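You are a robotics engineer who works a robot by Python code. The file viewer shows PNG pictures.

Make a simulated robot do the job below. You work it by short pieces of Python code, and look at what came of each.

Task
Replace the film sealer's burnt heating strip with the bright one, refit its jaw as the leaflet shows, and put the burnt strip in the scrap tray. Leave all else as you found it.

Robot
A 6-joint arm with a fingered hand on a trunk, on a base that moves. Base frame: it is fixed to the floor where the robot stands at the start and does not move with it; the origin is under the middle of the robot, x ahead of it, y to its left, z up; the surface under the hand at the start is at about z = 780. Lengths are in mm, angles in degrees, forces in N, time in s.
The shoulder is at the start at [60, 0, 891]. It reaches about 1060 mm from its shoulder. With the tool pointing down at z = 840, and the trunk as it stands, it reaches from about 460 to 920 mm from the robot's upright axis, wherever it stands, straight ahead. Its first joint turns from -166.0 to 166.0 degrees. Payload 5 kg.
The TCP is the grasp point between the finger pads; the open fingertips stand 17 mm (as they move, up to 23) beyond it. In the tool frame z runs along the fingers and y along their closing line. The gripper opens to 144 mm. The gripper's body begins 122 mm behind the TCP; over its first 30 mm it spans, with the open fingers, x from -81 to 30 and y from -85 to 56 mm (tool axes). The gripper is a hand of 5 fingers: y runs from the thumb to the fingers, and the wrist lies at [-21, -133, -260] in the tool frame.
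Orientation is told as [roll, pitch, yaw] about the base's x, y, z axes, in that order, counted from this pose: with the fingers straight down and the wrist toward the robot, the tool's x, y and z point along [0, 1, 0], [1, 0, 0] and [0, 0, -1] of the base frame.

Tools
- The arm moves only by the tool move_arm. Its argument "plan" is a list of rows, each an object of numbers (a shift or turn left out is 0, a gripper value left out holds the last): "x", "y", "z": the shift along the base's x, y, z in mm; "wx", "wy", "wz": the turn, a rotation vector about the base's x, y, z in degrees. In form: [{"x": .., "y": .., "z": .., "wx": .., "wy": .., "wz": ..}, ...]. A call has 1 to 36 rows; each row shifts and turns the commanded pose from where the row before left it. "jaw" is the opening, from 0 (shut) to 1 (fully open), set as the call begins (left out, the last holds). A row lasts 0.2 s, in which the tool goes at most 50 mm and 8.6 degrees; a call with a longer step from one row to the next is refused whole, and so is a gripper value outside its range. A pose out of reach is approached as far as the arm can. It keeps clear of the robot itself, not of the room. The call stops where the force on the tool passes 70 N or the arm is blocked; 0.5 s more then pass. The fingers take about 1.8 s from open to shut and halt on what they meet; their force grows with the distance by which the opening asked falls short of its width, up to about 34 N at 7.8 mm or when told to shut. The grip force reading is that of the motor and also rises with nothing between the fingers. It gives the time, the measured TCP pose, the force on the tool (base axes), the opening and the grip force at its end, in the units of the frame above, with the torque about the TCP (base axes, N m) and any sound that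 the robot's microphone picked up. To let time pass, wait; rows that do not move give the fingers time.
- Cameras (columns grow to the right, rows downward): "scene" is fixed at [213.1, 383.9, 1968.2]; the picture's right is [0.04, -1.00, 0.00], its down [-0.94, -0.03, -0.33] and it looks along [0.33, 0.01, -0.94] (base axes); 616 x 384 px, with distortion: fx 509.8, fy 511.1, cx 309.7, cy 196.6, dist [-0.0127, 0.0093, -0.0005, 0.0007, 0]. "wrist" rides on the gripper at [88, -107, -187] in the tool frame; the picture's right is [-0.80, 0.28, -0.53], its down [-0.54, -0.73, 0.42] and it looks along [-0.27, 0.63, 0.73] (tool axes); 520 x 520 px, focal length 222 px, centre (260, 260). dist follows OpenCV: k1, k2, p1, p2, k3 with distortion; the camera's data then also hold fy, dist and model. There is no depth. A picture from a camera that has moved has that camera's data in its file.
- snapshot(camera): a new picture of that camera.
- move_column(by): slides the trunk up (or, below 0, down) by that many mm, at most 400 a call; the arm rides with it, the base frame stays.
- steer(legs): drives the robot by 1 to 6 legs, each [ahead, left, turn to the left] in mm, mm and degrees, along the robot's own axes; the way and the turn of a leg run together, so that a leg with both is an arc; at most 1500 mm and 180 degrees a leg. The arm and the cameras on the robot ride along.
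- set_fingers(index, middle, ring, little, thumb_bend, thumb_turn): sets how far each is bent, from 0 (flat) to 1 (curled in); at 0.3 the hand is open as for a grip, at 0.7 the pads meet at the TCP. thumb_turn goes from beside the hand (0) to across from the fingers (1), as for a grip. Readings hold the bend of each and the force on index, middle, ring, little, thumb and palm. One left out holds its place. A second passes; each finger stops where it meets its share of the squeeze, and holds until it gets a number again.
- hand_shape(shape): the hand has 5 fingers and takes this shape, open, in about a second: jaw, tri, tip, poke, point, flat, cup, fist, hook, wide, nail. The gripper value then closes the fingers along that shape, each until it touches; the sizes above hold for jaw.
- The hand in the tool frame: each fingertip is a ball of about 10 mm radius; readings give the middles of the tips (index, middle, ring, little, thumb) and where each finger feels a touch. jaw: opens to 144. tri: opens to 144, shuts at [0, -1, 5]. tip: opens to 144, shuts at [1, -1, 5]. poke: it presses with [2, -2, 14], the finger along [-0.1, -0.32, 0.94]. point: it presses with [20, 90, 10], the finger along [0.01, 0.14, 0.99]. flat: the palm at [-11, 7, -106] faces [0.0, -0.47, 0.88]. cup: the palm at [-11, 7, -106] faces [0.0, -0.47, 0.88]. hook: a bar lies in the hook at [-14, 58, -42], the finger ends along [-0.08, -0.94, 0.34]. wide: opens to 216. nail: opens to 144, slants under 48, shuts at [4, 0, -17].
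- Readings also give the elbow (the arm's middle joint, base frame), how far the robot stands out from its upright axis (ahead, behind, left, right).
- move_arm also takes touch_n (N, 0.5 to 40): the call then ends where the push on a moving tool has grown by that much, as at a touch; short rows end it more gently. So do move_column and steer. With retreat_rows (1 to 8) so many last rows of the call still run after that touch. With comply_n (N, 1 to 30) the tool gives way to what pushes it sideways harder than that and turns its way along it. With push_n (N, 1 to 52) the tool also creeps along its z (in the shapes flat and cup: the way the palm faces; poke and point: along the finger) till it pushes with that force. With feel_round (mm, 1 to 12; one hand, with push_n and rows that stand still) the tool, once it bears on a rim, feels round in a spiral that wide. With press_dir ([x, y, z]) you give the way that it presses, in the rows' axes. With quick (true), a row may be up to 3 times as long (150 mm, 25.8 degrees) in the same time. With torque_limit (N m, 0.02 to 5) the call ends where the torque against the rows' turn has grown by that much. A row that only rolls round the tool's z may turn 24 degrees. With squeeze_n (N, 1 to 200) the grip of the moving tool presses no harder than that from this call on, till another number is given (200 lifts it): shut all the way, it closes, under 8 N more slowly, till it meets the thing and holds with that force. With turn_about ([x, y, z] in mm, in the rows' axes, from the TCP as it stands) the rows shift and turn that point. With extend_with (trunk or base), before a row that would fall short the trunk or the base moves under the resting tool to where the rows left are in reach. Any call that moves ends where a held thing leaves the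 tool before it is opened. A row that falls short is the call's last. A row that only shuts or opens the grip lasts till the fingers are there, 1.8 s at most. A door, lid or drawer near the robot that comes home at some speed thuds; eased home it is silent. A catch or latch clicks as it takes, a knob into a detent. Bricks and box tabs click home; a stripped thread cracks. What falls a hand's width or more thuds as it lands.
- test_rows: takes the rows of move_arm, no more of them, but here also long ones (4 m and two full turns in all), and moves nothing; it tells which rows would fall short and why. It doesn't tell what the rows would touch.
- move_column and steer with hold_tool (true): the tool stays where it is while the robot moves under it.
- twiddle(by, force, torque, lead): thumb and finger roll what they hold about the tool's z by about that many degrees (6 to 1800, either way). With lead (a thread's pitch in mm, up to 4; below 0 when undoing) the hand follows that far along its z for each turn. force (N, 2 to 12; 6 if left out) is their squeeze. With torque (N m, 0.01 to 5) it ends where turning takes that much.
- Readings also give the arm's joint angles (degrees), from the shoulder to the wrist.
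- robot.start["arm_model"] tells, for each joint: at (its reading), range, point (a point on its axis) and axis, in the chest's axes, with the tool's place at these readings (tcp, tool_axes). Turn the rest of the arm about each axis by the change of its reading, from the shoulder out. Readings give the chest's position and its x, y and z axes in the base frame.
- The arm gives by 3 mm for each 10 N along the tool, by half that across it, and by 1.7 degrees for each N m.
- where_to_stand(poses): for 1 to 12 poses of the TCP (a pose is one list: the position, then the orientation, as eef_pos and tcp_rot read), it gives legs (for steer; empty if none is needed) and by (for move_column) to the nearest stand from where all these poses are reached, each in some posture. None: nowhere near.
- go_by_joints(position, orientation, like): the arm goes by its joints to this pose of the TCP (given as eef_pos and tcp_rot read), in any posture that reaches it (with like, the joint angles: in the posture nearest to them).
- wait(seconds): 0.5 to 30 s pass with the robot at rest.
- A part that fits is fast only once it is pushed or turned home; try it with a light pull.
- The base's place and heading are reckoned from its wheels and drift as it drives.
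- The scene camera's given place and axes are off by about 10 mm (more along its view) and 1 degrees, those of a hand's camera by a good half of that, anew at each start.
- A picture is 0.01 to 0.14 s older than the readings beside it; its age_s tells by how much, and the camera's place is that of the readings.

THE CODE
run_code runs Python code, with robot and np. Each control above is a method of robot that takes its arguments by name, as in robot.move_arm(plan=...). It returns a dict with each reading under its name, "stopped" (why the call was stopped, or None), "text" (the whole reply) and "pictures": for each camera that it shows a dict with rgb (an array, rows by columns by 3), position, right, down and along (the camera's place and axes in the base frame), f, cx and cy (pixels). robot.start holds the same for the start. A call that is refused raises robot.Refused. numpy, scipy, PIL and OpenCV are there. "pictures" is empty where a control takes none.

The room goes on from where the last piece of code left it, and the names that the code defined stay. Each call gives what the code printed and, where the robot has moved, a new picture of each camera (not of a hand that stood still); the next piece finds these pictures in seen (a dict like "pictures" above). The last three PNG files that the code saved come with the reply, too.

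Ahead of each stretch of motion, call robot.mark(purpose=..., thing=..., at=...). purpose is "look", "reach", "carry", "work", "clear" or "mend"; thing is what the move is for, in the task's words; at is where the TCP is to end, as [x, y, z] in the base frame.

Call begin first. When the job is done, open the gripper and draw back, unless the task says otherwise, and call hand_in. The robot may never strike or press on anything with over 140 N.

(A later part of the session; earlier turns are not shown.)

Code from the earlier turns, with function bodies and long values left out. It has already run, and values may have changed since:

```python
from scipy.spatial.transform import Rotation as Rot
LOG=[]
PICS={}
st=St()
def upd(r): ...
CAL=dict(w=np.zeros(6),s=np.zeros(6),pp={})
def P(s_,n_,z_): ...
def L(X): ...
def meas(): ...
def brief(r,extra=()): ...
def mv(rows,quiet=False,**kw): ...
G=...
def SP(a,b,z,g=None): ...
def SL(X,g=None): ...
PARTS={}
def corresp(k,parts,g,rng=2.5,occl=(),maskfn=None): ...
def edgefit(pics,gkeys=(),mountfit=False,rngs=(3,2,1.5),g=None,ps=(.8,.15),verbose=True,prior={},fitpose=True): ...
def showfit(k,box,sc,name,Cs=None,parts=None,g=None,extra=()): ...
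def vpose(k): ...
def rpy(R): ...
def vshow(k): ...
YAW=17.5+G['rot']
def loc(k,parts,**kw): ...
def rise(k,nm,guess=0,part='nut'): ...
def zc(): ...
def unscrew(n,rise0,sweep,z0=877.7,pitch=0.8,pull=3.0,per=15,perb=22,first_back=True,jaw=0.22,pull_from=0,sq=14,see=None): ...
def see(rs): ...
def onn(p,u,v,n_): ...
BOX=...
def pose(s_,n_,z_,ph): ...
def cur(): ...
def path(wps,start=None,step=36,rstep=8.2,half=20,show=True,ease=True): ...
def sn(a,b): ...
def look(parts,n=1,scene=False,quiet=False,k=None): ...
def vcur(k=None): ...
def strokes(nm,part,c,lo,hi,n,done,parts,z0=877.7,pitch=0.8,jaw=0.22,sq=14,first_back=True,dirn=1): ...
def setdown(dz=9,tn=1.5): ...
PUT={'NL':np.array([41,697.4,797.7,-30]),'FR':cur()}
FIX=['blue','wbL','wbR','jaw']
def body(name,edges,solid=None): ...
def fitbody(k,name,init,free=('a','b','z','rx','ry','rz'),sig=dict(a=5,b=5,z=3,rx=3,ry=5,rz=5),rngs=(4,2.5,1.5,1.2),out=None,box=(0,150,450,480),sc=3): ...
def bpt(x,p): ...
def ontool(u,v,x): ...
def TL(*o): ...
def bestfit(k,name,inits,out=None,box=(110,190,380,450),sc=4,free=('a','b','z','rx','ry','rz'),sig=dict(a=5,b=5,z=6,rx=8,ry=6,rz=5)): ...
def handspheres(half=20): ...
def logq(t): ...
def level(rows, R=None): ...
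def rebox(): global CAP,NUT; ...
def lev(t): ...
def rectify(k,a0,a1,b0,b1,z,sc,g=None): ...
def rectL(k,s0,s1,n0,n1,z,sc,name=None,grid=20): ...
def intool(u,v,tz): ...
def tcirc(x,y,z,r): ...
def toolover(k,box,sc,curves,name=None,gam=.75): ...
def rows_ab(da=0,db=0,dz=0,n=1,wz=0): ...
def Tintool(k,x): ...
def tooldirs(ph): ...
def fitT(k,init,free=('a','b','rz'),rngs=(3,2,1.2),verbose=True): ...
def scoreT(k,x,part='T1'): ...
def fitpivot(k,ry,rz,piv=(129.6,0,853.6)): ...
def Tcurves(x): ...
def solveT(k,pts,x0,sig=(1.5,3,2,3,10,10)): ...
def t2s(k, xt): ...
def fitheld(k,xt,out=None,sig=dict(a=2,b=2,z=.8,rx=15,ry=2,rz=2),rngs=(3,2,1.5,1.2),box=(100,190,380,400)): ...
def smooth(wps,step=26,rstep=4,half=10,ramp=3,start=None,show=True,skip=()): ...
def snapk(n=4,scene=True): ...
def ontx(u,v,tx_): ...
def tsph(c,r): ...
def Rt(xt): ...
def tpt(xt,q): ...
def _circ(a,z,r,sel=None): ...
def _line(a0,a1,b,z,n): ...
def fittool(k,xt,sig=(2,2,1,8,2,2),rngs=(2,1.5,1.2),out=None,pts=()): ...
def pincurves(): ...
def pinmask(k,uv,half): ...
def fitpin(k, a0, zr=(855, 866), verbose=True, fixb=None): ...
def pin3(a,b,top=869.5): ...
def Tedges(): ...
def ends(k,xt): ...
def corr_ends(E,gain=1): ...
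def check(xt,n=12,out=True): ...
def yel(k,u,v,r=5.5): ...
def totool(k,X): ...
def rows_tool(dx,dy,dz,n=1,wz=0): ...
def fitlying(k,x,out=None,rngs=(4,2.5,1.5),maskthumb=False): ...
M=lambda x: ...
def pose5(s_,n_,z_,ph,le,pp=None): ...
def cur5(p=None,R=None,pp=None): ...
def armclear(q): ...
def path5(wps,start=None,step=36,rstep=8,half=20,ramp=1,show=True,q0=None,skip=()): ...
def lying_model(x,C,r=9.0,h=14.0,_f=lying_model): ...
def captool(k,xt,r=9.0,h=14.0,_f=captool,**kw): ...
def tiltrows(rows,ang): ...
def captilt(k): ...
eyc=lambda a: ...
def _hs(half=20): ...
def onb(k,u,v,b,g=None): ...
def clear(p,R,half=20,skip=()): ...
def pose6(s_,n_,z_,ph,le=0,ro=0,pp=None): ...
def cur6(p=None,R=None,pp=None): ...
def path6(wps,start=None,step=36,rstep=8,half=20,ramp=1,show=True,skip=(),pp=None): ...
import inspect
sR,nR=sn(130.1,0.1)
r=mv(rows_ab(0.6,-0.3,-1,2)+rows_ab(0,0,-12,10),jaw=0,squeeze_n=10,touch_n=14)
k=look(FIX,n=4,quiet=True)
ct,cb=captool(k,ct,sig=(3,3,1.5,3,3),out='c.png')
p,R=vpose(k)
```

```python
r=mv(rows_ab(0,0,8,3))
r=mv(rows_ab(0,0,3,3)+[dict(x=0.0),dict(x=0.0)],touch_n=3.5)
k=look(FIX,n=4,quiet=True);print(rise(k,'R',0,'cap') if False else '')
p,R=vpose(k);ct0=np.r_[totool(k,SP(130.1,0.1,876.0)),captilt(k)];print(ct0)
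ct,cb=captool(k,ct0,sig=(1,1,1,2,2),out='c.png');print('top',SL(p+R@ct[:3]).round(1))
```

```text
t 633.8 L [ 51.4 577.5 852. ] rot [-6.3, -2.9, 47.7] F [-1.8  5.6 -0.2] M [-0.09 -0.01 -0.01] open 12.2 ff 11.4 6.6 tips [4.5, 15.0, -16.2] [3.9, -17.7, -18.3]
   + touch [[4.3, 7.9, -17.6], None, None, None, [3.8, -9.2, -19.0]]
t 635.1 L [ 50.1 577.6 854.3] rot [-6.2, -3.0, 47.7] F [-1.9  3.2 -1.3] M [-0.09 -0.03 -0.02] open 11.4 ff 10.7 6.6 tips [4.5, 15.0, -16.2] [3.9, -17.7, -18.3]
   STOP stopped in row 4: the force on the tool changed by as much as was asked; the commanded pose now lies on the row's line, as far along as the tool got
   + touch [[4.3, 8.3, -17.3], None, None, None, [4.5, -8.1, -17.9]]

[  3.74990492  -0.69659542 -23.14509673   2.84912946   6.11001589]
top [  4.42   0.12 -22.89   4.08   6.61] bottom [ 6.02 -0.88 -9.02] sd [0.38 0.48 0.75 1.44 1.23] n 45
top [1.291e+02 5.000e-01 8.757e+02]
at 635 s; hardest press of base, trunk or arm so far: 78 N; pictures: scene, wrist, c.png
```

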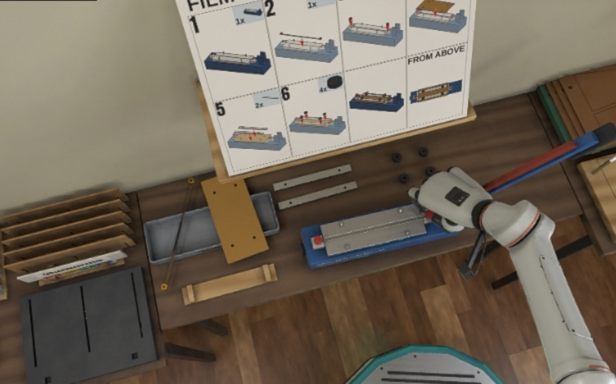

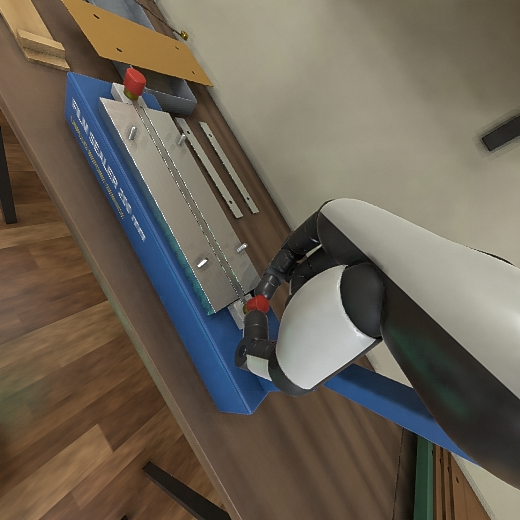

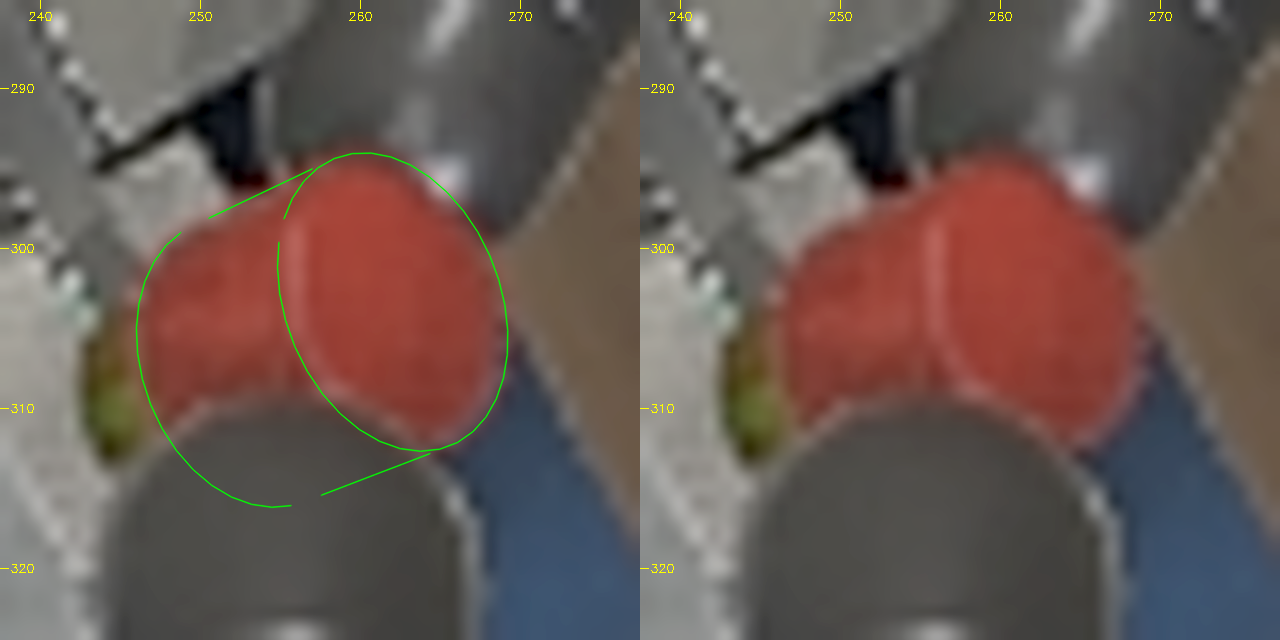

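```python
robot.mark(purpose='clear',thing='right red cap',at=list(map(float,P(40,575,885))))
r=mv(rows_tool(0,0.6,0,1)+[dict(x=0.0)]*3,jaw=0.2)
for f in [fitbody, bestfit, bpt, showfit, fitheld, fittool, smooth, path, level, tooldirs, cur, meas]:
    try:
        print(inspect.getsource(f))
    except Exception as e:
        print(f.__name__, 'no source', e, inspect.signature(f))
print(PUT);print(BOX)
```

```text
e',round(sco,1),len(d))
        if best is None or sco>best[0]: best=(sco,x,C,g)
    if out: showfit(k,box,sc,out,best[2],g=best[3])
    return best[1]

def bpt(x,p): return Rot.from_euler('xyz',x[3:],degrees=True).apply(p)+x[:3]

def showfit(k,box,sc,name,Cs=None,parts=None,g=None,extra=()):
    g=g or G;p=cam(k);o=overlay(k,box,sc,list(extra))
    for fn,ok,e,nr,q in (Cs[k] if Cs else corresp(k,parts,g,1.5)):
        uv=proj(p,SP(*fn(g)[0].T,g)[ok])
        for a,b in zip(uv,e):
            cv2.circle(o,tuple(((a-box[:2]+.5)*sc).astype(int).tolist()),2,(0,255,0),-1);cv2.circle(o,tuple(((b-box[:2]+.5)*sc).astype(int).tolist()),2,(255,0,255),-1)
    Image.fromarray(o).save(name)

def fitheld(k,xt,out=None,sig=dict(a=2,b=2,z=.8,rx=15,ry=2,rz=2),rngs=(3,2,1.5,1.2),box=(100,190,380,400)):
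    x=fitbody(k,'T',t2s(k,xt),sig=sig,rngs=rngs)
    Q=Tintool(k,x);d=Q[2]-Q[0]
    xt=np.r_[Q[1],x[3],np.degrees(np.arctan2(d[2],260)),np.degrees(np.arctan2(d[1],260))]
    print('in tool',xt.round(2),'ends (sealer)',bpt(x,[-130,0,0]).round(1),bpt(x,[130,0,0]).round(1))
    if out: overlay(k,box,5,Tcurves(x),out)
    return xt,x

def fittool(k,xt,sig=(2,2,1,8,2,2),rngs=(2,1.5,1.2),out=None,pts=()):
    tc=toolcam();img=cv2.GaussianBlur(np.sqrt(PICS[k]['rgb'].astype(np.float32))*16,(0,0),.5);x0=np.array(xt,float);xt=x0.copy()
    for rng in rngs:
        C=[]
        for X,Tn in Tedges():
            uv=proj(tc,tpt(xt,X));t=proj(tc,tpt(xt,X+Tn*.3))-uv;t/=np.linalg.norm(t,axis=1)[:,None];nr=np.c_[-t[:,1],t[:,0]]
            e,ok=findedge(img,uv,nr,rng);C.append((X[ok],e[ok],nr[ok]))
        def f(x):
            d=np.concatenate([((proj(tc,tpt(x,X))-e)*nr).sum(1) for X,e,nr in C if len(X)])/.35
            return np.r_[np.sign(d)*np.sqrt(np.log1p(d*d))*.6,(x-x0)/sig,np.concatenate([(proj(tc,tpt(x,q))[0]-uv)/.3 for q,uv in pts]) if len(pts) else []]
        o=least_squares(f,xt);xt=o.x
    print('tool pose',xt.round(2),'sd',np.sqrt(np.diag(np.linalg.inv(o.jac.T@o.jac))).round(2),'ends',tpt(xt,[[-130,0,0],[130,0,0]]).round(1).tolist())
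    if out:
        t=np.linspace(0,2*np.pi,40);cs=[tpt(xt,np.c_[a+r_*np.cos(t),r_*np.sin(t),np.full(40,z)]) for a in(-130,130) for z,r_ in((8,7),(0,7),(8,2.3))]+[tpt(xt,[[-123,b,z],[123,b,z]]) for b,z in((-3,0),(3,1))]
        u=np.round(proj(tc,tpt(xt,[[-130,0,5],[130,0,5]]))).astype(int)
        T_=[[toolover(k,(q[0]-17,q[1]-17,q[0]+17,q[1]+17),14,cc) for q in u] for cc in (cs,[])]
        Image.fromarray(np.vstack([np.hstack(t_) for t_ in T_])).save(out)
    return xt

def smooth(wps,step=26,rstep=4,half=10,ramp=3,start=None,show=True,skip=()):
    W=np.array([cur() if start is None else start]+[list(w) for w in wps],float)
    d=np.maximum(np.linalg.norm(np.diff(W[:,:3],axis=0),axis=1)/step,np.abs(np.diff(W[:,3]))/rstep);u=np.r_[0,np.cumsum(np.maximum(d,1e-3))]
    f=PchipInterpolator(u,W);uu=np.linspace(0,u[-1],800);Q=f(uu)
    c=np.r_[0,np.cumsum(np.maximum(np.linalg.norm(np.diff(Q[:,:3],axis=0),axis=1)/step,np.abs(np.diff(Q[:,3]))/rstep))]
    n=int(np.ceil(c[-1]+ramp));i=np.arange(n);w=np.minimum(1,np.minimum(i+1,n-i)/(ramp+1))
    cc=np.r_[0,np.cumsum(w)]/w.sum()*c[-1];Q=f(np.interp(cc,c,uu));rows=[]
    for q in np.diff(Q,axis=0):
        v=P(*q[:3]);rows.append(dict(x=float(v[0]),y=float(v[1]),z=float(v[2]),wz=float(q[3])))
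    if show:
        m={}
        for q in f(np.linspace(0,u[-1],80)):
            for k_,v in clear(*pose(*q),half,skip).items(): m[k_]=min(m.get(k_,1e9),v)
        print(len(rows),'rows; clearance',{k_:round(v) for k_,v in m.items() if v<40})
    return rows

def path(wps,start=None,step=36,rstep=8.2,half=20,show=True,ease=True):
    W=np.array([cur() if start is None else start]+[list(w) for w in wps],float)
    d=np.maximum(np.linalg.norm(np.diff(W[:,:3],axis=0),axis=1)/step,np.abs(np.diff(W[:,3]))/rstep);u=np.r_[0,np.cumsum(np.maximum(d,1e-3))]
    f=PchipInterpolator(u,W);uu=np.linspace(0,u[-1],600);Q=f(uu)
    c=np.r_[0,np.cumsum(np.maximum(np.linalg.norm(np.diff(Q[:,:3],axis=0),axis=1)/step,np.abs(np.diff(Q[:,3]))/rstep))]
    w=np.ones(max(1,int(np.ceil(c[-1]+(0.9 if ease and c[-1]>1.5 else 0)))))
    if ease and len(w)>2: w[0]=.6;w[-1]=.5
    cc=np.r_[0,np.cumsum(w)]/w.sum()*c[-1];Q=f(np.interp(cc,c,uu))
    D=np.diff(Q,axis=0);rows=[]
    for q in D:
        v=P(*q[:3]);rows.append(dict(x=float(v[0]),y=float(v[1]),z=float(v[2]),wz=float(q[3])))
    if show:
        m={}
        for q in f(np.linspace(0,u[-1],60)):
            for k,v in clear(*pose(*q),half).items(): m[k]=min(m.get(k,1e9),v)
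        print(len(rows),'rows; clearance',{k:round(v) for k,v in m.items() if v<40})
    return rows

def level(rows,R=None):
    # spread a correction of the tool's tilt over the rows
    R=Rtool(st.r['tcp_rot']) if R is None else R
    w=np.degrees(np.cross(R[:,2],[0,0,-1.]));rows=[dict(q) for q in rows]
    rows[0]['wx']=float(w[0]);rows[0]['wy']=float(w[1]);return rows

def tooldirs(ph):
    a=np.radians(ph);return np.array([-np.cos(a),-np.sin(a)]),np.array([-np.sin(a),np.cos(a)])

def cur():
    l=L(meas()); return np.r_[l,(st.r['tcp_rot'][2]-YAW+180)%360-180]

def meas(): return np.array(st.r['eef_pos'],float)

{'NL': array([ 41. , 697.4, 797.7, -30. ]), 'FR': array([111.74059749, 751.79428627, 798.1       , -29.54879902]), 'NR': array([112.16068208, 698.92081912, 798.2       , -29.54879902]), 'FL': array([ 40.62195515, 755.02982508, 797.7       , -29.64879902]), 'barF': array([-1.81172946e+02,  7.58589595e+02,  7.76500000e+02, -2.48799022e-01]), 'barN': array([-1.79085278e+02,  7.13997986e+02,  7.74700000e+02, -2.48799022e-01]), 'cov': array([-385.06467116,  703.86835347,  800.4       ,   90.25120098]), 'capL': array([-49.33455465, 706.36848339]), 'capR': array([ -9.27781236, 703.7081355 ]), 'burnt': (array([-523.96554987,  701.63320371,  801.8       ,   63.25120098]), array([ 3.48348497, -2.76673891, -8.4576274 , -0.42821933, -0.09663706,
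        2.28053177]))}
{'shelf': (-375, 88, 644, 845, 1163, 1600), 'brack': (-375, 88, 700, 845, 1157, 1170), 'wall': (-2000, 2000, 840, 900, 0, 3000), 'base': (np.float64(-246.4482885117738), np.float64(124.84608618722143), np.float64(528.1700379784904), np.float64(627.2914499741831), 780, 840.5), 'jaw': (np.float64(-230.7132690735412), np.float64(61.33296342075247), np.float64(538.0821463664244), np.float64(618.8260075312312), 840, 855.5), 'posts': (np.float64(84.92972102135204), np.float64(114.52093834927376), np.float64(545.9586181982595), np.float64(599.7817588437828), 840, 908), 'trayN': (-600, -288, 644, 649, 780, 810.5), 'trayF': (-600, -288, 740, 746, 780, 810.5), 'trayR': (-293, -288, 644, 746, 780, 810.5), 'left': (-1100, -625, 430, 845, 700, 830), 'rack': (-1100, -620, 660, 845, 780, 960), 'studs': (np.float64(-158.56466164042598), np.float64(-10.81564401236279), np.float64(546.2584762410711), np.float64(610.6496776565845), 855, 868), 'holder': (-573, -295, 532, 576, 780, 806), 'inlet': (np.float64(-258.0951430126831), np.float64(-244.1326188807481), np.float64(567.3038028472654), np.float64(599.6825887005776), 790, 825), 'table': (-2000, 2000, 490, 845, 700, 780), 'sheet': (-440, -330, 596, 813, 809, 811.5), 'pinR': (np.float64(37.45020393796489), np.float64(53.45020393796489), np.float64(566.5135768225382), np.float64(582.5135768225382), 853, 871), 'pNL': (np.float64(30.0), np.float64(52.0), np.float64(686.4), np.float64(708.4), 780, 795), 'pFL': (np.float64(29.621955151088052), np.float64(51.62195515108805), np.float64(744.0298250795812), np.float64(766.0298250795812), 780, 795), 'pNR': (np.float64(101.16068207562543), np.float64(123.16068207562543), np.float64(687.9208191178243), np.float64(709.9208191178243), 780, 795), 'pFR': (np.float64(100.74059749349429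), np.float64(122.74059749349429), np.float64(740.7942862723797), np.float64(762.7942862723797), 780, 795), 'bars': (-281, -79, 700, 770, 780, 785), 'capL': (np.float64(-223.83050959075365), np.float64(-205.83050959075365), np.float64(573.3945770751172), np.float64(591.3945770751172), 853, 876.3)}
at 638 s; hardest press of base, trunk or arm so far: 78 N; pictures: scene, wrist
```

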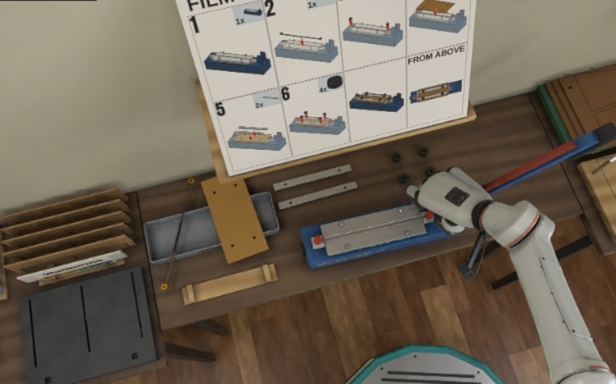

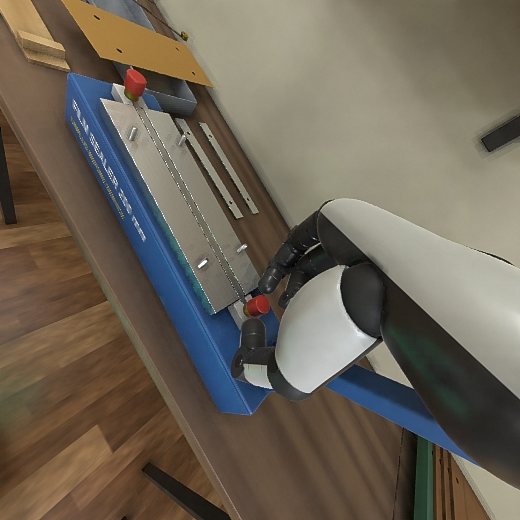

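```python
brief(st.r)
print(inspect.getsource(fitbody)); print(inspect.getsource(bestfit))
print({k_:round(float(v),2) for k_,v in G.items()})
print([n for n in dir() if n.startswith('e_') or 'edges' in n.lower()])
try: print(PARTS.keys())
except Exception as e: print(e)
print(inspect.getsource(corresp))
```

```text
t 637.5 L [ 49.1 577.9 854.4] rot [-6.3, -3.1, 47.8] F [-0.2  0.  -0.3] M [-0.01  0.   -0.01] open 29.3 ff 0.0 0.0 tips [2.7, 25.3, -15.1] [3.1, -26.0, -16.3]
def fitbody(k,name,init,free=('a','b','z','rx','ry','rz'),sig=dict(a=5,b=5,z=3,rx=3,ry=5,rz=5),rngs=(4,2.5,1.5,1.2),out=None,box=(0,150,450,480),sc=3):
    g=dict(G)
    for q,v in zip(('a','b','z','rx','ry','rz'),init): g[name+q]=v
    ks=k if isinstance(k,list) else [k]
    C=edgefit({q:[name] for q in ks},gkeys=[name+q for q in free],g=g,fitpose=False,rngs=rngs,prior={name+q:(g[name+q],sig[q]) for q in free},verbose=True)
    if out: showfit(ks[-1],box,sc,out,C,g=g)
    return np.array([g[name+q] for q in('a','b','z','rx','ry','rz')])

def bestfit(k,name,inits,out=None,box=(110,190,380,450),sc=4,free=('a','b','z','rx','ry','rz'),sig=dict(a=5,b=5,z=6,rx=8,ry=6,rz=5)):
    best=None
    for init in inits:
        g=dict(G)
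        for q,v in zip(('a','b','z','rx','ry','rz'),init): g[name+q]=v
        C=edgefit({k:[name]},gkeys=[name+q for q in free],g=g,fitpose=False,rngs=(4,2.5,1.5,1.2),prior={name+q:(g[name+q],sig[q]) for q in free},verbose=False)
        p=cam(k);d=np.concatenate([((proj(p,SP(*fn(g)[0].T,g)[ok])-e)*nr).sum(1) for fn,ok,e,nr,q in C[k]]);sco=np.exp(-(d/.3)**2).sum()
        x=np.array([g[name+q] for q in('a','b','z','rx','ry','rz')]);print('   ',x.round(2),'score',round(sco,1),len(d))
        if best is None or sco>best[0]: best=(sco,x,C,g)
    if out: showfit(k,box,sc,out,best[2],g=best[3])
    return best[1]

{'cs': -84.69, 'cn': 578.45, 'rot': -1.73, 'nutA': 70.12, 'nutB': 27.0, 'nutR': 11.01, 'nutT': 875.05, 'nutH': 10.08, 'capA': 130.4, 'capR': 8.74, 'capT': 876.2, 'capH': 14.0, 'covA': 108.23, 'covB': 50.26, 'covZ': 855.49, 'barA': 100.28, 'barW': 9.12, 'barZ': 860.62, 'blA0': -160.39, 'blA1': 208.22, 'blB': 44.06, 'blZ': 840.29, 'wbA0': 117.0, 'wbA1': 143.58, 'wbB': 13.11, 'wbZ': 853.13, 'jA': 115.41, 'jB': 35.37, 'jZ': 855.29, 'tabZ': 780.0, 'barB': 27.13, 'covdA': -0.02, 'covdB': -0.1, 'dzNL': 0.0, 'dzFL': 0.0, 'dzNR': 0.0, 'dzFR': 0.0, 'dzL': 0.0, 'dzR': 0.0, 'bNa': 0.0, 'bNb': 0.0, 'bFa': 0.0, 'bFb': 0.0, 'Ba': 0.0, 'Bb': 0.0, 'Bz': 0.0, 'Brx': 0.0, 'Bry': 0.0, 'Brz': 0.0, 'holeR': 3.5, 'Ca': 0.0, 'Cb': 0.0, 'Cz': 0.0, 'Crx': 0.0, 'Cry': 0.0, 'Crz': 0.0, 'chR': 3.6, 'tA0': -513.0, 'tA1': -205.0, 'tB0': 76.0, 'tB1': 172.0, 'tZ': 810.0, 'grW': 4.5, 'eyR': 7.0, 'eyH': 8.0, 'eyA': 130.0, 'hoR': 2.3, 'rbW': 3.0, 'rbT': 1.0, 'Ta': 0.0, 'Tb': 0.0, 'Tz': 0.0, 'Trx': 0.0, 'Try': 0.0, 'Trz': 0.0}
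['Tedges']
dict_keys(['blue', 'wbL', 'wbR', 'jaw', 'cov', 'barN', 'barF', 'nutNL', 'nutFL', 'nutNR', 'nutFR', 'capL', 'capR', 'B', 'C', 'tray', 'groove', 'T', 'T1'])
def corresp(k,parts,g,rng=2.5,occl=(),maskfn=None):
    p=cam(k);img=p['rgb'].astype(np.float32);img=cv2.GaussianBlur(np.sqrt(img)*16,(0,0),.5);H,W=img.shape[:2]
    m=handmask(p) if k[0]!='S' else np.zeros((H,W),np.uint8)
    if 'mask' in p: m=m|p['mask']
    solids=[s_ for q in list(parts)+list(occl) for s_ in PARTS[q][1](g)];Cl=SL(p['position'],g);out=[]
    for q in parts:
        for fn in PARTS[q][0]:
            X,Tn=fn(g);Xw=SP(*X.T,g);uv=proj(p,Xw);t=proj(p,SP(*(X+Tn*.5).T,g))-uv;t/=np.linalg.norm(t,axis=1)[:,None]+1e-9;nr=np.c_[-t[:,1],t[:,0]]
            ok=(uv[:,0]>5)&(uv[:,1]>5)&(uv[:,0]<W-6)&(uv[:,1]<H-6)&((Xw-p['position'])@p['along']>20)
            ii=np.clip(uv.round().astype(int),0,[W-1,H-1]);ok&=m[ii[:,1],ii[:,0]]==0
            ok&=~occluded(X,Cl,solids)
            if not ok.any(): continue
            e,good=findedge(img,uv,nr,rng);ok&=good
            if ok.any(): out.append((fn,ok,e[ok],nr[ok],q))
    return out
at 638 s; hardest press of base, trunk or arm so far: 78 N; pictures: none, as the robot has not moved
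```

```python
for fn in PARTS['C'][0][:2]:
    X,T=fn(G);print(X[[0,-1]].round(1))
k=look(FIX,n=4,scene=True)
c0=SL(P(-384,706,811));print(c0)
xC=bestfit(k,'C',[(c0[0]+da,c0[1]+db,811,0,0,90+1.7+dr) for da in(-3,3) for db in(0,) for dr in (0,4)],out='f.png',box=(40,0,240,110),sc=6,free=('a','b','z','rz'),sig=dict(a=8,b=8,z=1,rx=8,ry=6,rz=5))
print(L(SP(*xC[:3])),xC[5]+G['rot'])
```

```text
[[-101.7  -50.3    0. ]
 [ 101.7  -50.3    0. ]]
[[-101.7   50.3    0. ]
 [ 101.7   50.3    0. ]]
257 vision [134.39   4.64 853.97] [-6.13 -2.92 32.  ] read [133.8   3.5 854.4] [-6.3 -3.1 32. ]
[-303.03291106  118.4288897   811.        ]
    [-307.43  120.58  811.47    0.      0.     97.61] score 114.7 153
    [-307.39  120.55  811.5     0.      0.     97.63] score 115.6 153
    [-307.34  120.53  811.52    0.      0.     97.62] score 114.6 153
    [-307.36  120.53  811.51    0.      0.     97.63] score 115.5 153
[-388.28665443  708.25394431  811.49760865] 95.89116866057402
at 638 s; hardest press of base, trunk or arm so far: 78 N; pictures: f.png
```

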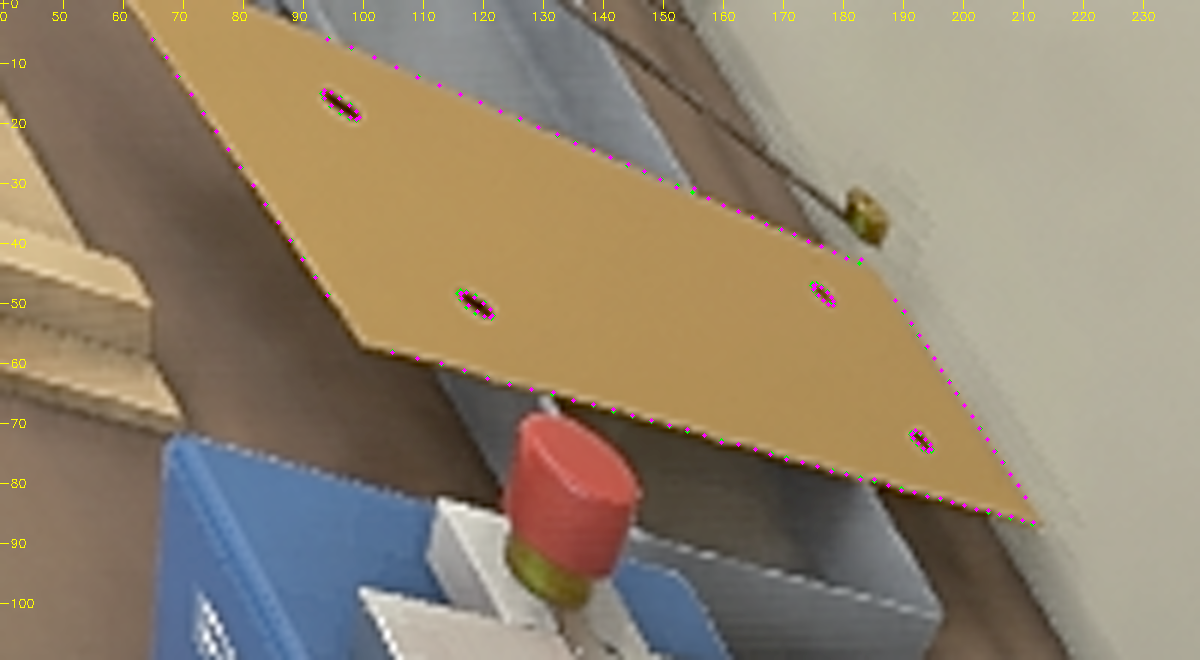

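```python
for r in LOG:
    if r.get('shape') in('tri','fingers'):
        print('t',r['t'],'L',L(r['eef_pos']).round(1),'ph',round(r['tcp_rot'][2]-YAW,1),'F',L(r.get('mean force',r['wrist_force'])).round(1),'open',r['opening'],'ff',[r['finger forces'][i] for i in(0,1,4)],'tips',[r['fingertips'][i] for i in (0,1,4)],'touch',[r['touch'][i] for i in(0,1,4)] if 'touch' in r else None,r['bend'],'STOP' if r['stopped'] else '')
print([(k_,L(v['tcp']).round().tolist()) for k_,v in PICS.items() if v.get('shape') in('tri','fingers')])
```

```text
t 421.9 L [-83.1 570.  900.5] ph 0.3 F [-0.7 -0.1  0.9] open 136.8 ff [0.0, 0.0, 0.0] tips [[11.2, 78.5, 6.9], [-13.1, 78.8, 5.2], [1.2, -82.1, 2.4]] touch None [0.32, 0.32, 0.95, 0.96, 0.3, 0.97] 
t 426.9 L [-86.3 569.5 860.2] ph -0.3 F [-0.8 -0.1 -0.5] open 124.9 ff [0.0, 0.0, 0.0] tips [[12.3, 72.4, 6.5], [-10.9, 69.8, 5.6], [0.5, -71.1, 4.3]] touch None [0.33, 0.37, 0.95, 0.96, 0.37, 0.98] 
t 428.6 L [-83.7 569.1 860.7] ph -0.3 F [ 0.1 -0.1  0.2] open 108.6 ff [0.0, 3.0, 3.2] tips [[12.2, 75.8, 5.9], [-12.5, 58.9, 6.0], [0.0, -57.9, 4.9]] touch [None, [-11.5, 50.1, 5.9], [-0.3, -49.4, 6.1]] [0.33, 0.43, 0.99, 1.0, 0.42, 0.99] 
t 429.6 L [-83.7 569.1 860.6] ph -0.3 F [-0.2 -0.1  0.6] open 108.5 ff [0.1, 2.9, 3.1] tips [[12.2, 75.8, 5.9], [-12.5, 58.9, 6.0], [0.0, -57.9, 4.9]] touch [None, [-11.2, 51.3, 5.9], [0.1, -49.2, 6.0]] [0.33, 0.43, 1.0, 1.0, 0.42, 0.99] 
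t 430.4 L [-83.8 569.  860.7] ph -0.1 F [ 0.3 -0.2  0.8] open 106.9 ff [0.0, 6.1, 6.5] tips [[11.6, 72.3, 6.8], [-12.5, 58.9, 6.0], [-0.2, -56.6, 4.8]] touch [None, [-12.1, 51.4, 5.3], [0.6, -48.0, 6.2]] [0.34, 0.43, 1.0, 1.0, 0.43, 0.99] 
t 431.3 L [-83.8 569.  860.7] ph -0.1 F [-0.1 -0.4  0.9] open 116.5 ff [0.0, 6.5, 6.9] tips [[9.0, 73.1, 7.4], [-12.5, 58.9, 6.0], [-0.2, -56.6, 4.8]] touch [None, [-11.5, 51.3, 6.2], [-0.4, -48.6, 5.6]] [0.33, 0.43, 1.0, 1.0, 0.43, 0.99] 
t 432.3 L [-83.8 569.2 860.8] ph -0.1 F [ 0.3 -0.2  1.1] open 102.8 ff [2.7, 5.8, 7.8] tips [[10.2, 58.8, 10.2], [-12.1, 58.9, 5.6], [0.9, -57.8, 4.6]] touch [[10.6, 51.9, 7.0], [-11.9, 50.7, 6.4], [-0.1, -48.8, 6.2]] [0.4, 0.43, 1.0, 1.0, 0.43, 0.99] 
t 433.8 L [-83.  571.7 875.4] ph -0.3 F [-0.   0.5  0.6] open 86.2 ff [0.0, 0.1, 0.1] tips [[10.4, 52.6, 10.0], [-12.5, 50.6, 5.2], [-0.5, -47.2, 5.4]] touch None [0.43, 0.48, 1.0, 1.0, 0.48, 1.0] STOP
t 435.6 L [-82.6 571.1 858. ] ph -0.3 F [ 0.  -0.2 -0. ] open 109.8 ff [0.0, 0.0, 0.0] tips [[13.3, 66.7, 5.6], [-11.3, 65.2, 5.4], [0.3, -67.0, 3.5]] touch None [0.39, 0.39, 0.95, 0.96, 0.4, 0.99] 
t 437.9 L [-83.9 569.2 857.7] ph -0.3 F [ 0.  -1.1 -0.1] open 86.5 ff [0.6, 0.0, 2.7] tips [[12.6, 53.8, 5.3], [-12.6, 51.9, 5.5], [0.6, -57.7, 3.7]] touch [[13.3, 51.1, -13.9], None, [-1.0, -47.4, 3.7]] [0.46, 0.47, 0.97, 0.98, 0.46, 0.99] 
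t 439.3 L [-84.1 568.7 854.8] ph -0.3 F [ 0.  -2.1  0.4] open 87.1 ff [0.2, 0.0, 2.1] tips [[12.3, 54.1, 4.9], [-12.6, 51.9, 5.5], [0.6, -57.7, 3.7]] touch [None, None, [0.6, -46.8, 2.1]] [0.46, 0.47, 0.96, 0.97, 0.46, 0.99] 
t 440.7 L [-84.4 569.8 849.3] ph -0.3 F [ 0.3 -0.5  0.9] open 107.5 ff [0.0, 0.1, 0.1] tips [[11.8, 63.9, 5.9], [-11.8, 63.7, 6.0], [0.5, -65.8, 4.0]] touch None [0.4, 0.4, 0.95, 0.96, 0.4, 0.99] 
t 442.6 L [-83.5 568.7 847.1] ph -0.3 F [-0.1  0.8  0.1] open 86.0 ff [5.2, 3.4, 6.4] tips [[12.9, 55.8, 5.9], [-12.6, 54.8, 4.6], [-0.5, -53.1, 3.0]] touch [[12.3, 52.2, -7.9], [-12.1, 47.1, 8.4], [-0.2, -46.7, -7.2]] [0.45, 0.45, 1.0, 1.0, 0.47, 1.0] 
t 444.9 L [-83.8 568.5 881.4] ph -0.2 F [ 0.   0.1 -0.4] open 85.4 ff [2.0, 0.1, 2.1] tips [[12.9, 55.9, 6.3], [-12.1, 51.9, 4.9], [-0.1, -55.0, 4.0]] touch [[12.8, 52.5, -12.9], None, [0.0, -46.4, -6.3]] [0.45, 0.47, 0.97, 0.98, 0.47, 1.0] 
t 446.0 L [-83.8 568.5 881.4] ph -0.2 F [-0.  -0.1 -0.2] open 79.6 ff [8.6, 0.6, 8.9] tips [[12.8, 54.4, 5.1], [-12.1, 46.4, 4.8], [-0.4, -50.5, 4.2]] touch [[13.6, 53.8, -15.8], [-12.2, 54.9, -13.9], [0.2, -46.1, -9.5]] [0.46, 0.5, 1.0, 1.0, 0.48, 1.0] 
t 450.8 L [-385.2  703.7  816.2] ph 90.3 F [ 0.6  0.1 -0.2] open 76.8 ff [3.7, 0.0, 3.7] tips [[12.2, 50.8, 4.8], [-12.3, 47.2, 6.2], [0.5, -49.1, 4.3]] touch [[13.3, 50.8, -13.7], None, [2.0, -48.1, -23.3]] [0.47, 0.49, 0.99, 1.0, 0.48, 0.99] 
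t 452.5 L [-385.1  703.9  800.4] ph 90.3 F [ 0.2 -0.5  0.9] open 77.0 ff [4.6, 0.7, 4.0] tips [[11.7, 51.5, 6.1], [-11.7, 46.2, 5.4], [0.3, -48.8, 3.7]] touch [[14.2, 50.8, -6.9], [-17.1, 46.9, 13.4], [0.9, -48.6, -23.8]] [0.47, 0.5, 0.99, 1.0, 0.48, 1.0] STOP
t 453.6 L [-385.1  703.8  800.2] ph 90.3 F [0.5 0.2 0.7] open 86.8 ff [0.2, 0.6, 0.2] tips [[13.1, 56.9, 6.0], [-11.7, 53.1, 5.0], [0.3, -55.4, 4.6]] touch [None, [-18.3, 51.2, 17.3], None] [0.44, 0.46, 0.99, 1.0, 0.47, 1.0] 
t 454.5 L [-385.3  703.6  800.9] ph 90.4 F [0.5 0.1 0.8] open 98.7 ff [0.1, 1.7, 0.1] tips [[13.1, 58.7, 5.7], [-12.8, 61.3, 5.2], [-0.4, -60.8, 4.6]] touch [None, [-15.7, 63.5, 17.4], None] [0.42, 0.41, 0.95, 0.96, 0.44, 0.99] 
t 455.4 L [-385.2  703.9  800.7] ph 90.4 F [ 0.1 -0.2  1. ] open 109.8 ff [0.0, 0.7, 0.0] tips [[12.7, 64.6, 6.1], [-13.0, 68.6, 6.3], [-0.3, -66.8, 4.3]] touch [None, [-17.4, 69.2, 17.8], None] [0.39, 0.38, 0.95, 0.96, 0.41, 0.99] 
t 459.5 L [-263.   578.   904.5] ph -15.1 F [-0.2  0.3  0.7] open 108.6 ff [0.0, 0.1, 0.1] tips [[12.7, 64.6, 6.1], [-12.3, 65.7, 5.9], [-0.3, -66.8, 4.3]] touch None [0.39, 0.39, 0.95, 0.96, 0.4, 0.99] 
[('154', [-83.0, 570.0, 900.0]), ('155', [-86.0, 570.0, 860.0]), ('156', [-84.0, 569.0, 861.0]), ('157', [-84.0, 569.0, 861.0]), ('158', [-84.0, 569.0, 861.0]), ('159', [-83.0, 572.0, 875.0]), ('160', [-83.0, 571.0, 858.0]), ('161', [-84.0, 569.0, 858.0]), ('162', [-84.0, 569.0, 855.0]), ('163', [-84.0, 570.0, 849.0]), ('164', [-84.0, 569.0, 847.0]), ('165', [-84.0, 569.0, 881.0]), ('166', [-84.0, 569.0, 881.0])]
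at 638 s; hardest press of base, trunk or arm so far: 78 N; pictures: none, as the robot has not moved
```

```python
def Smat():
    o=SP(0,0,0);return o,np.c_[SP(1,0,0)-o,SP(0,1,0)-o,SP(0,0,1)-o]
FL_=np.diag([-1.,1,-1])   # cover axes in the tool when gripped straight
def body2tool(k,x):
    p,R=vpose(k);o,M=Smat();Rw=M@Rot.from_euler('xyz',x[3:],degrees=True).as_matrix();return np.r_[(o+M@x[:3]-p)@R,Rot.from_matrix(R.T@Rw@FL_).as_rotvec(degrees=True)]
def tool2body(k,xt,pR=None):
    p,R=vpose(k) if pR is None else pR;o,M=Smat();Rw=R@Rot.from_rotvec(xt[3:],degrees=True).as_matrix()@FL_
    return np.r_[M.T@(p+R@xt[:3]-o),Rot.from_matrix(M.T@Rw).as_euler('xyz',degrees=True)]
def heldfit(k,name,xts,out=None,**kw):
    x=bestfit(k,name,[tool2body(k,np.array(xt,float)) for xt in xts],out=out,**kw);xt=body2tool(k,x);print('in tool',xt.round(2));return x,xt
for k_ in('165','166'):
    CAL['pp'].setdefault(k_,np.zeros(6))
    x,xt=heldfit(k_,'C',[(0,3,-10,rx,ry,0) for rx in(-4,0) for ry in(-3,0,3)],out='f%s.png'%k_,box=(90,150,400,480),sc=3)
```

```text
[  1.48  -9.59 899.77   2.74   3.48   2.89] score 32.1 82
    [  1.05  -7.71 896.19   1.82   5.21   2.68] score 49.5 83
    [  0.98  -7.37 895.41   1.98   5.62   2.85] score 51.4 82
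    [  1.33 -11.24 898.3   -4.78   3.25   2.88] score 31.2 59
    [ 1.0500e+00 -9.8600e+00  9.0167e+02 -6.0000e-02  2.8100e+00  1.9700e+00] score 39.4 84
    [  1.05  -7.75 896.25   1.75   5.24   2.69] score 49.3 83
in tool [ -0.35   2.41 -14.28  -2.11   5.76  -1.  ]
    [ 7.8000e-01 -7.1100e+00  8.9669e+02  4.5900e+00  2.0000e-01  3.1200e+00] score 36.6 81
    [ 6.4000e-01 -5.3800e+00  8.9608e+02  3.6600e+00  1.4000e-01  3.5800e+00] score 57.8 84
    [-1.9000e-01 -1.1660e+01  8.9655e+02 -1.4900e+00  5.9700e+00  2.0700e+00] score 29.6 80
    [ 6.4000e-01 -5.3700e+00  8.9609e+02  3.6600e+00  1.4000e-01  3.5800e+00] score 57.6 85
    [ 6.400e-01 -5.380e+00  8.961e+02  3.650e+00  1.300e-01  3.580e+00] score 57.2 85
    [ 5.8000e-01 -4.4600e+00  8.9346e+02  4.2000e+00  1.4400e+00  3.9300e+00] score 50.2 81
in tool [ -0.03   4.45 -14.95  -3.82   0.33  -1.8 ]
at 638 s; hardest press of base, trunk or arm so far: 78 N; pictures: f165.png, f166.png
```

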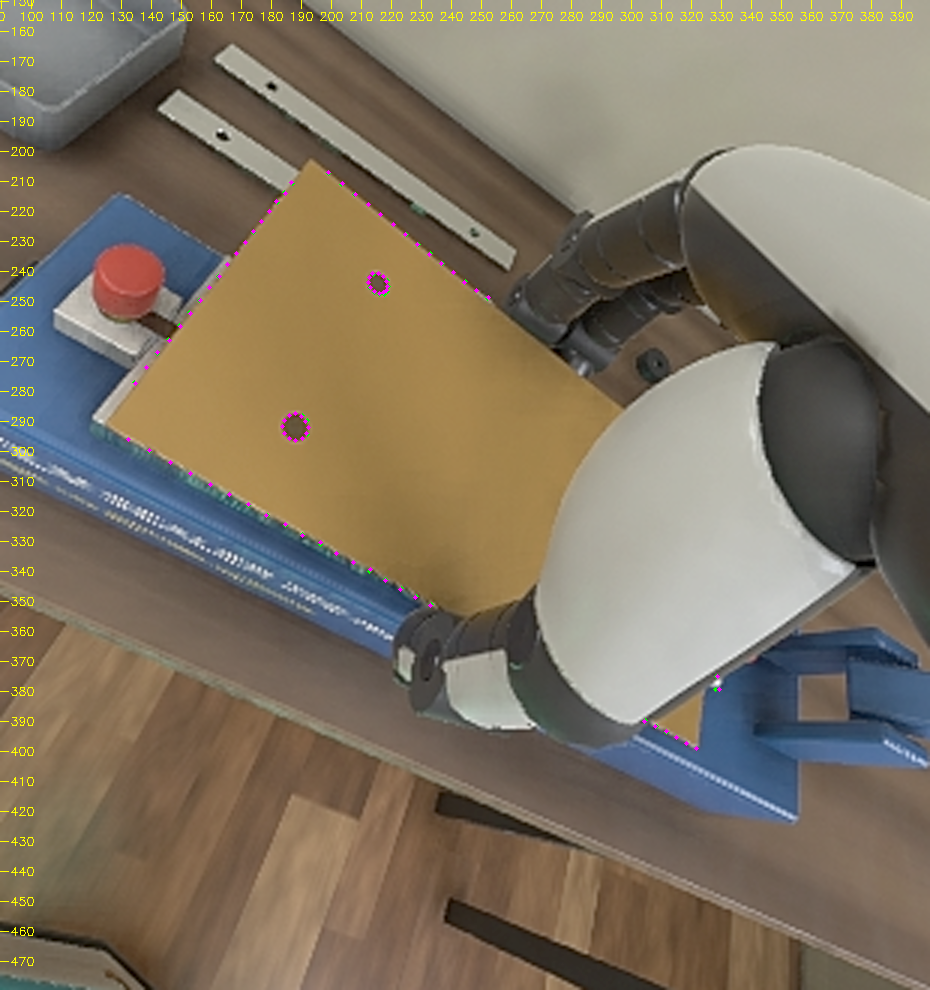

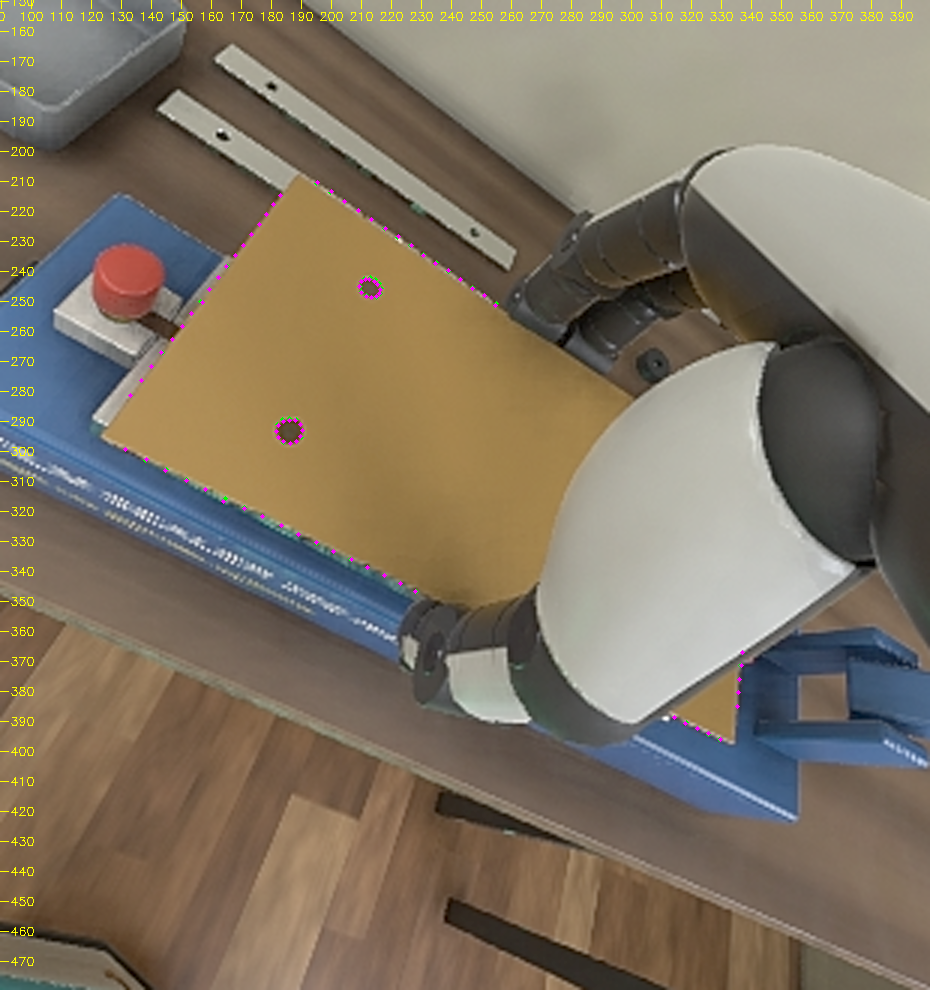

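```python
BOX.pop('pinR',None);BOX['capR']=(sR-9,sR+9,nR-9,nR+9,853,876.3)
BOX['sheet']=(-450,-327,595,821,809,811.6)
O3=np.zeros(3)
p,R=vpose(st.k);s0=cur6(p,R,pp=O3);print(s0)
rows=path6([(s0[0]-1.5,s0[1],874,30,6,2.5),(30,577,892,30,4,1.5),(-40,574,898,30,0,0)],start=s0,half=26,pp=O3,skip=('capR',))
robot.mark(purpose='clear',thing='right red cap',at=list(map(float,P(-40,574,898))))
r=mv(rows)
robot.mark(purpose='reach',thing='brown cover',at=list(map(float,P(-388,707,805))))
r=upd(robot.hand_shape(shape='tri'));brief(r)
k=look(FIX,n=4,scene=True)
edgefit({k:['capL','capR']},gkeys=['dzL','dzR'],g=dict(G),fitpose=False)
xC=bestfit(k,'C',[xC],out='f.png',box=(0,0,260,200),sc=4,free=('a','b','z','rz'),sig=dict(a=8,b=8,z=.5,rx=8,ry=6,rz=5))
print(L(SP(*xC[:3])),xC[5]+G['rot'])
```

```text
[ 49.78349599 579.02143098 853.97470371  30.01674635   6.12587445
   2.91655307]
5 rows; clearance {'base': 19, 'jaw': 4, 'studs': 25, 'posts': 9, 'lever': 5} q [-14.  -5.   0. 112.  15.  51. -63.]
t 639.2 L [-41.2 572.2 897.7] rot [-0.2, -0.1, 47.9] F [ 0.8 -0.4  0.5] M [-0.01 -0.01 -0.04] open 29.3 ff 0.0 0.0 tips [2.7, 25.3, -15.1] [3.1, -26.0, -16.3]
t 640.1 L [-41.1 572.1 897.4] rot [-0.2, -0.1, 47.9] F [0.1 0.6 0.6] M [-0.01  0.    0.  ] open 138.8 ff 0.0 0.1 tips [10.2, 78.9, 5.0] [0.4, -81.0, 2.8]
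258 vision [ 43.94  -3.95 896.94] [-0.08  0.04 32.17] read [ 43.8  -5.  897.4] [-0.2 -0.1 32.1]
{'dzL': (np.float64(-0.27), np.float64(0.32)), 'dzR': (np.float64(-0.76), np.float64(0.56))}
258 n 39 mad 0.47 [0.49 0.24 0.12 0.03 0.04 0.11]
    [-306.97  120.56  811.53    0.      0.     97.67] score 114.6 164
[-387.86863244  708.24476344  811.52738109] 95.93715198007541
at 640 s; hardest press of base, trunk or arm so far: 78 N; pictures: scene, wrist, f.png
```

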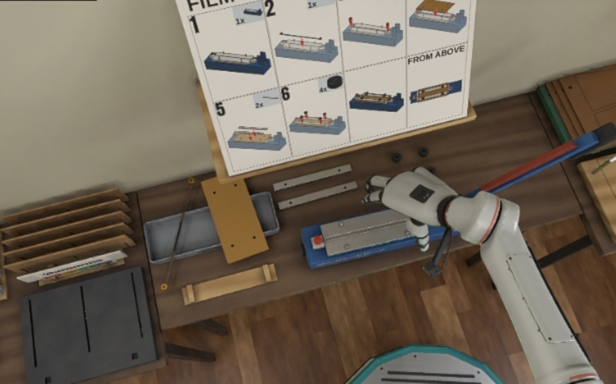

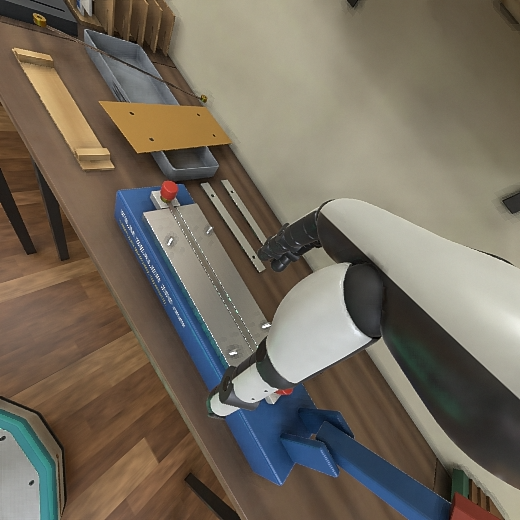

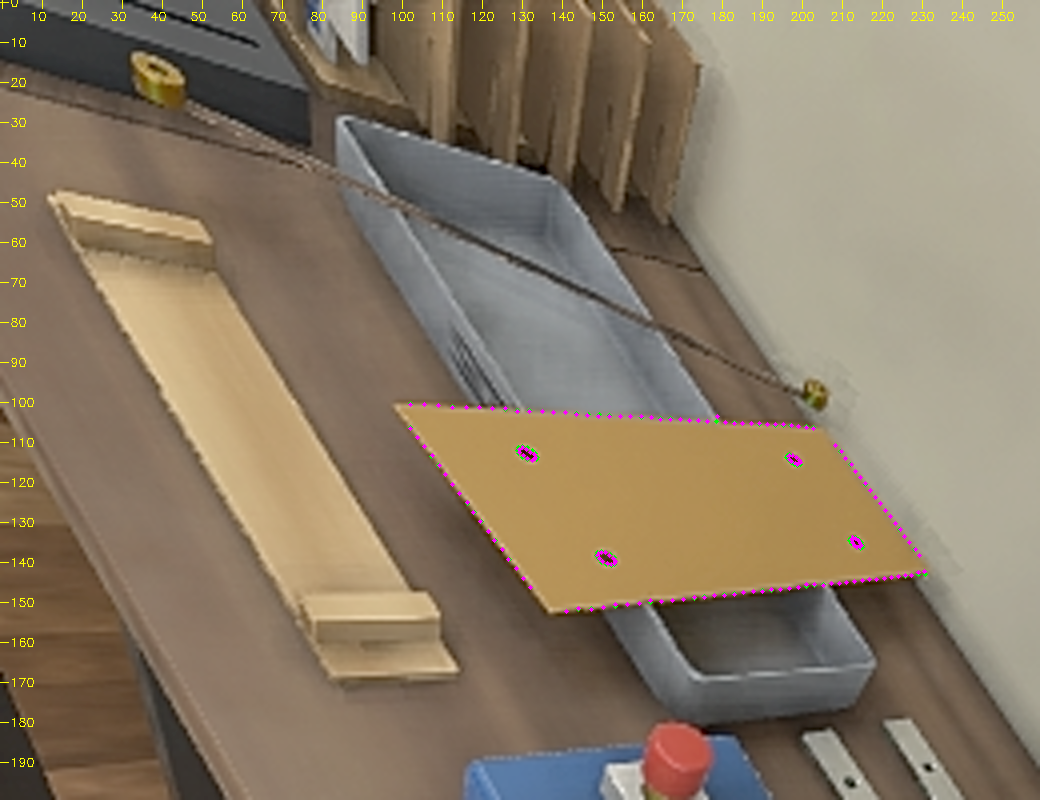

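```python
p,R=vpose(st.k);s0=cur6(p,R,pp=O3)
BOX['burnt']=(-530,-500,690,745,809,813)
wp=[(-150,575,896,40,0,0),(-262,592,884,52,0,0),(-345,640,858,72,0,0),(-381,690,839,90,0,0),(-386.2,709.9,829,95.9,0,0)]
rows=path6(wp,start=s0,half=66,pp=O3,step=40)
print(robot.test_rows(plan=rows)['text'][:100])
```

```text
13 rows; clearance {'shelf': 1, 'brack': 6, 'base': 14, 'jaw': 6, 'trayN': 22, 'trayF': 15, 'trayR': 19, 'studs': 10, 'inlet': 25, 'sheet': 0, 'capL': -1, 'arm-shelf': -3} q [ -39.   65.    0.   18.    3.  104. -106.]
every row is in reach
fingertips at the last pose, as now bent (base frame): [[521.0, 649.0, 826.0],
at 640 s; hardest press of base, trunk or arm so far: 78 N; pictures: scene, wrist
```

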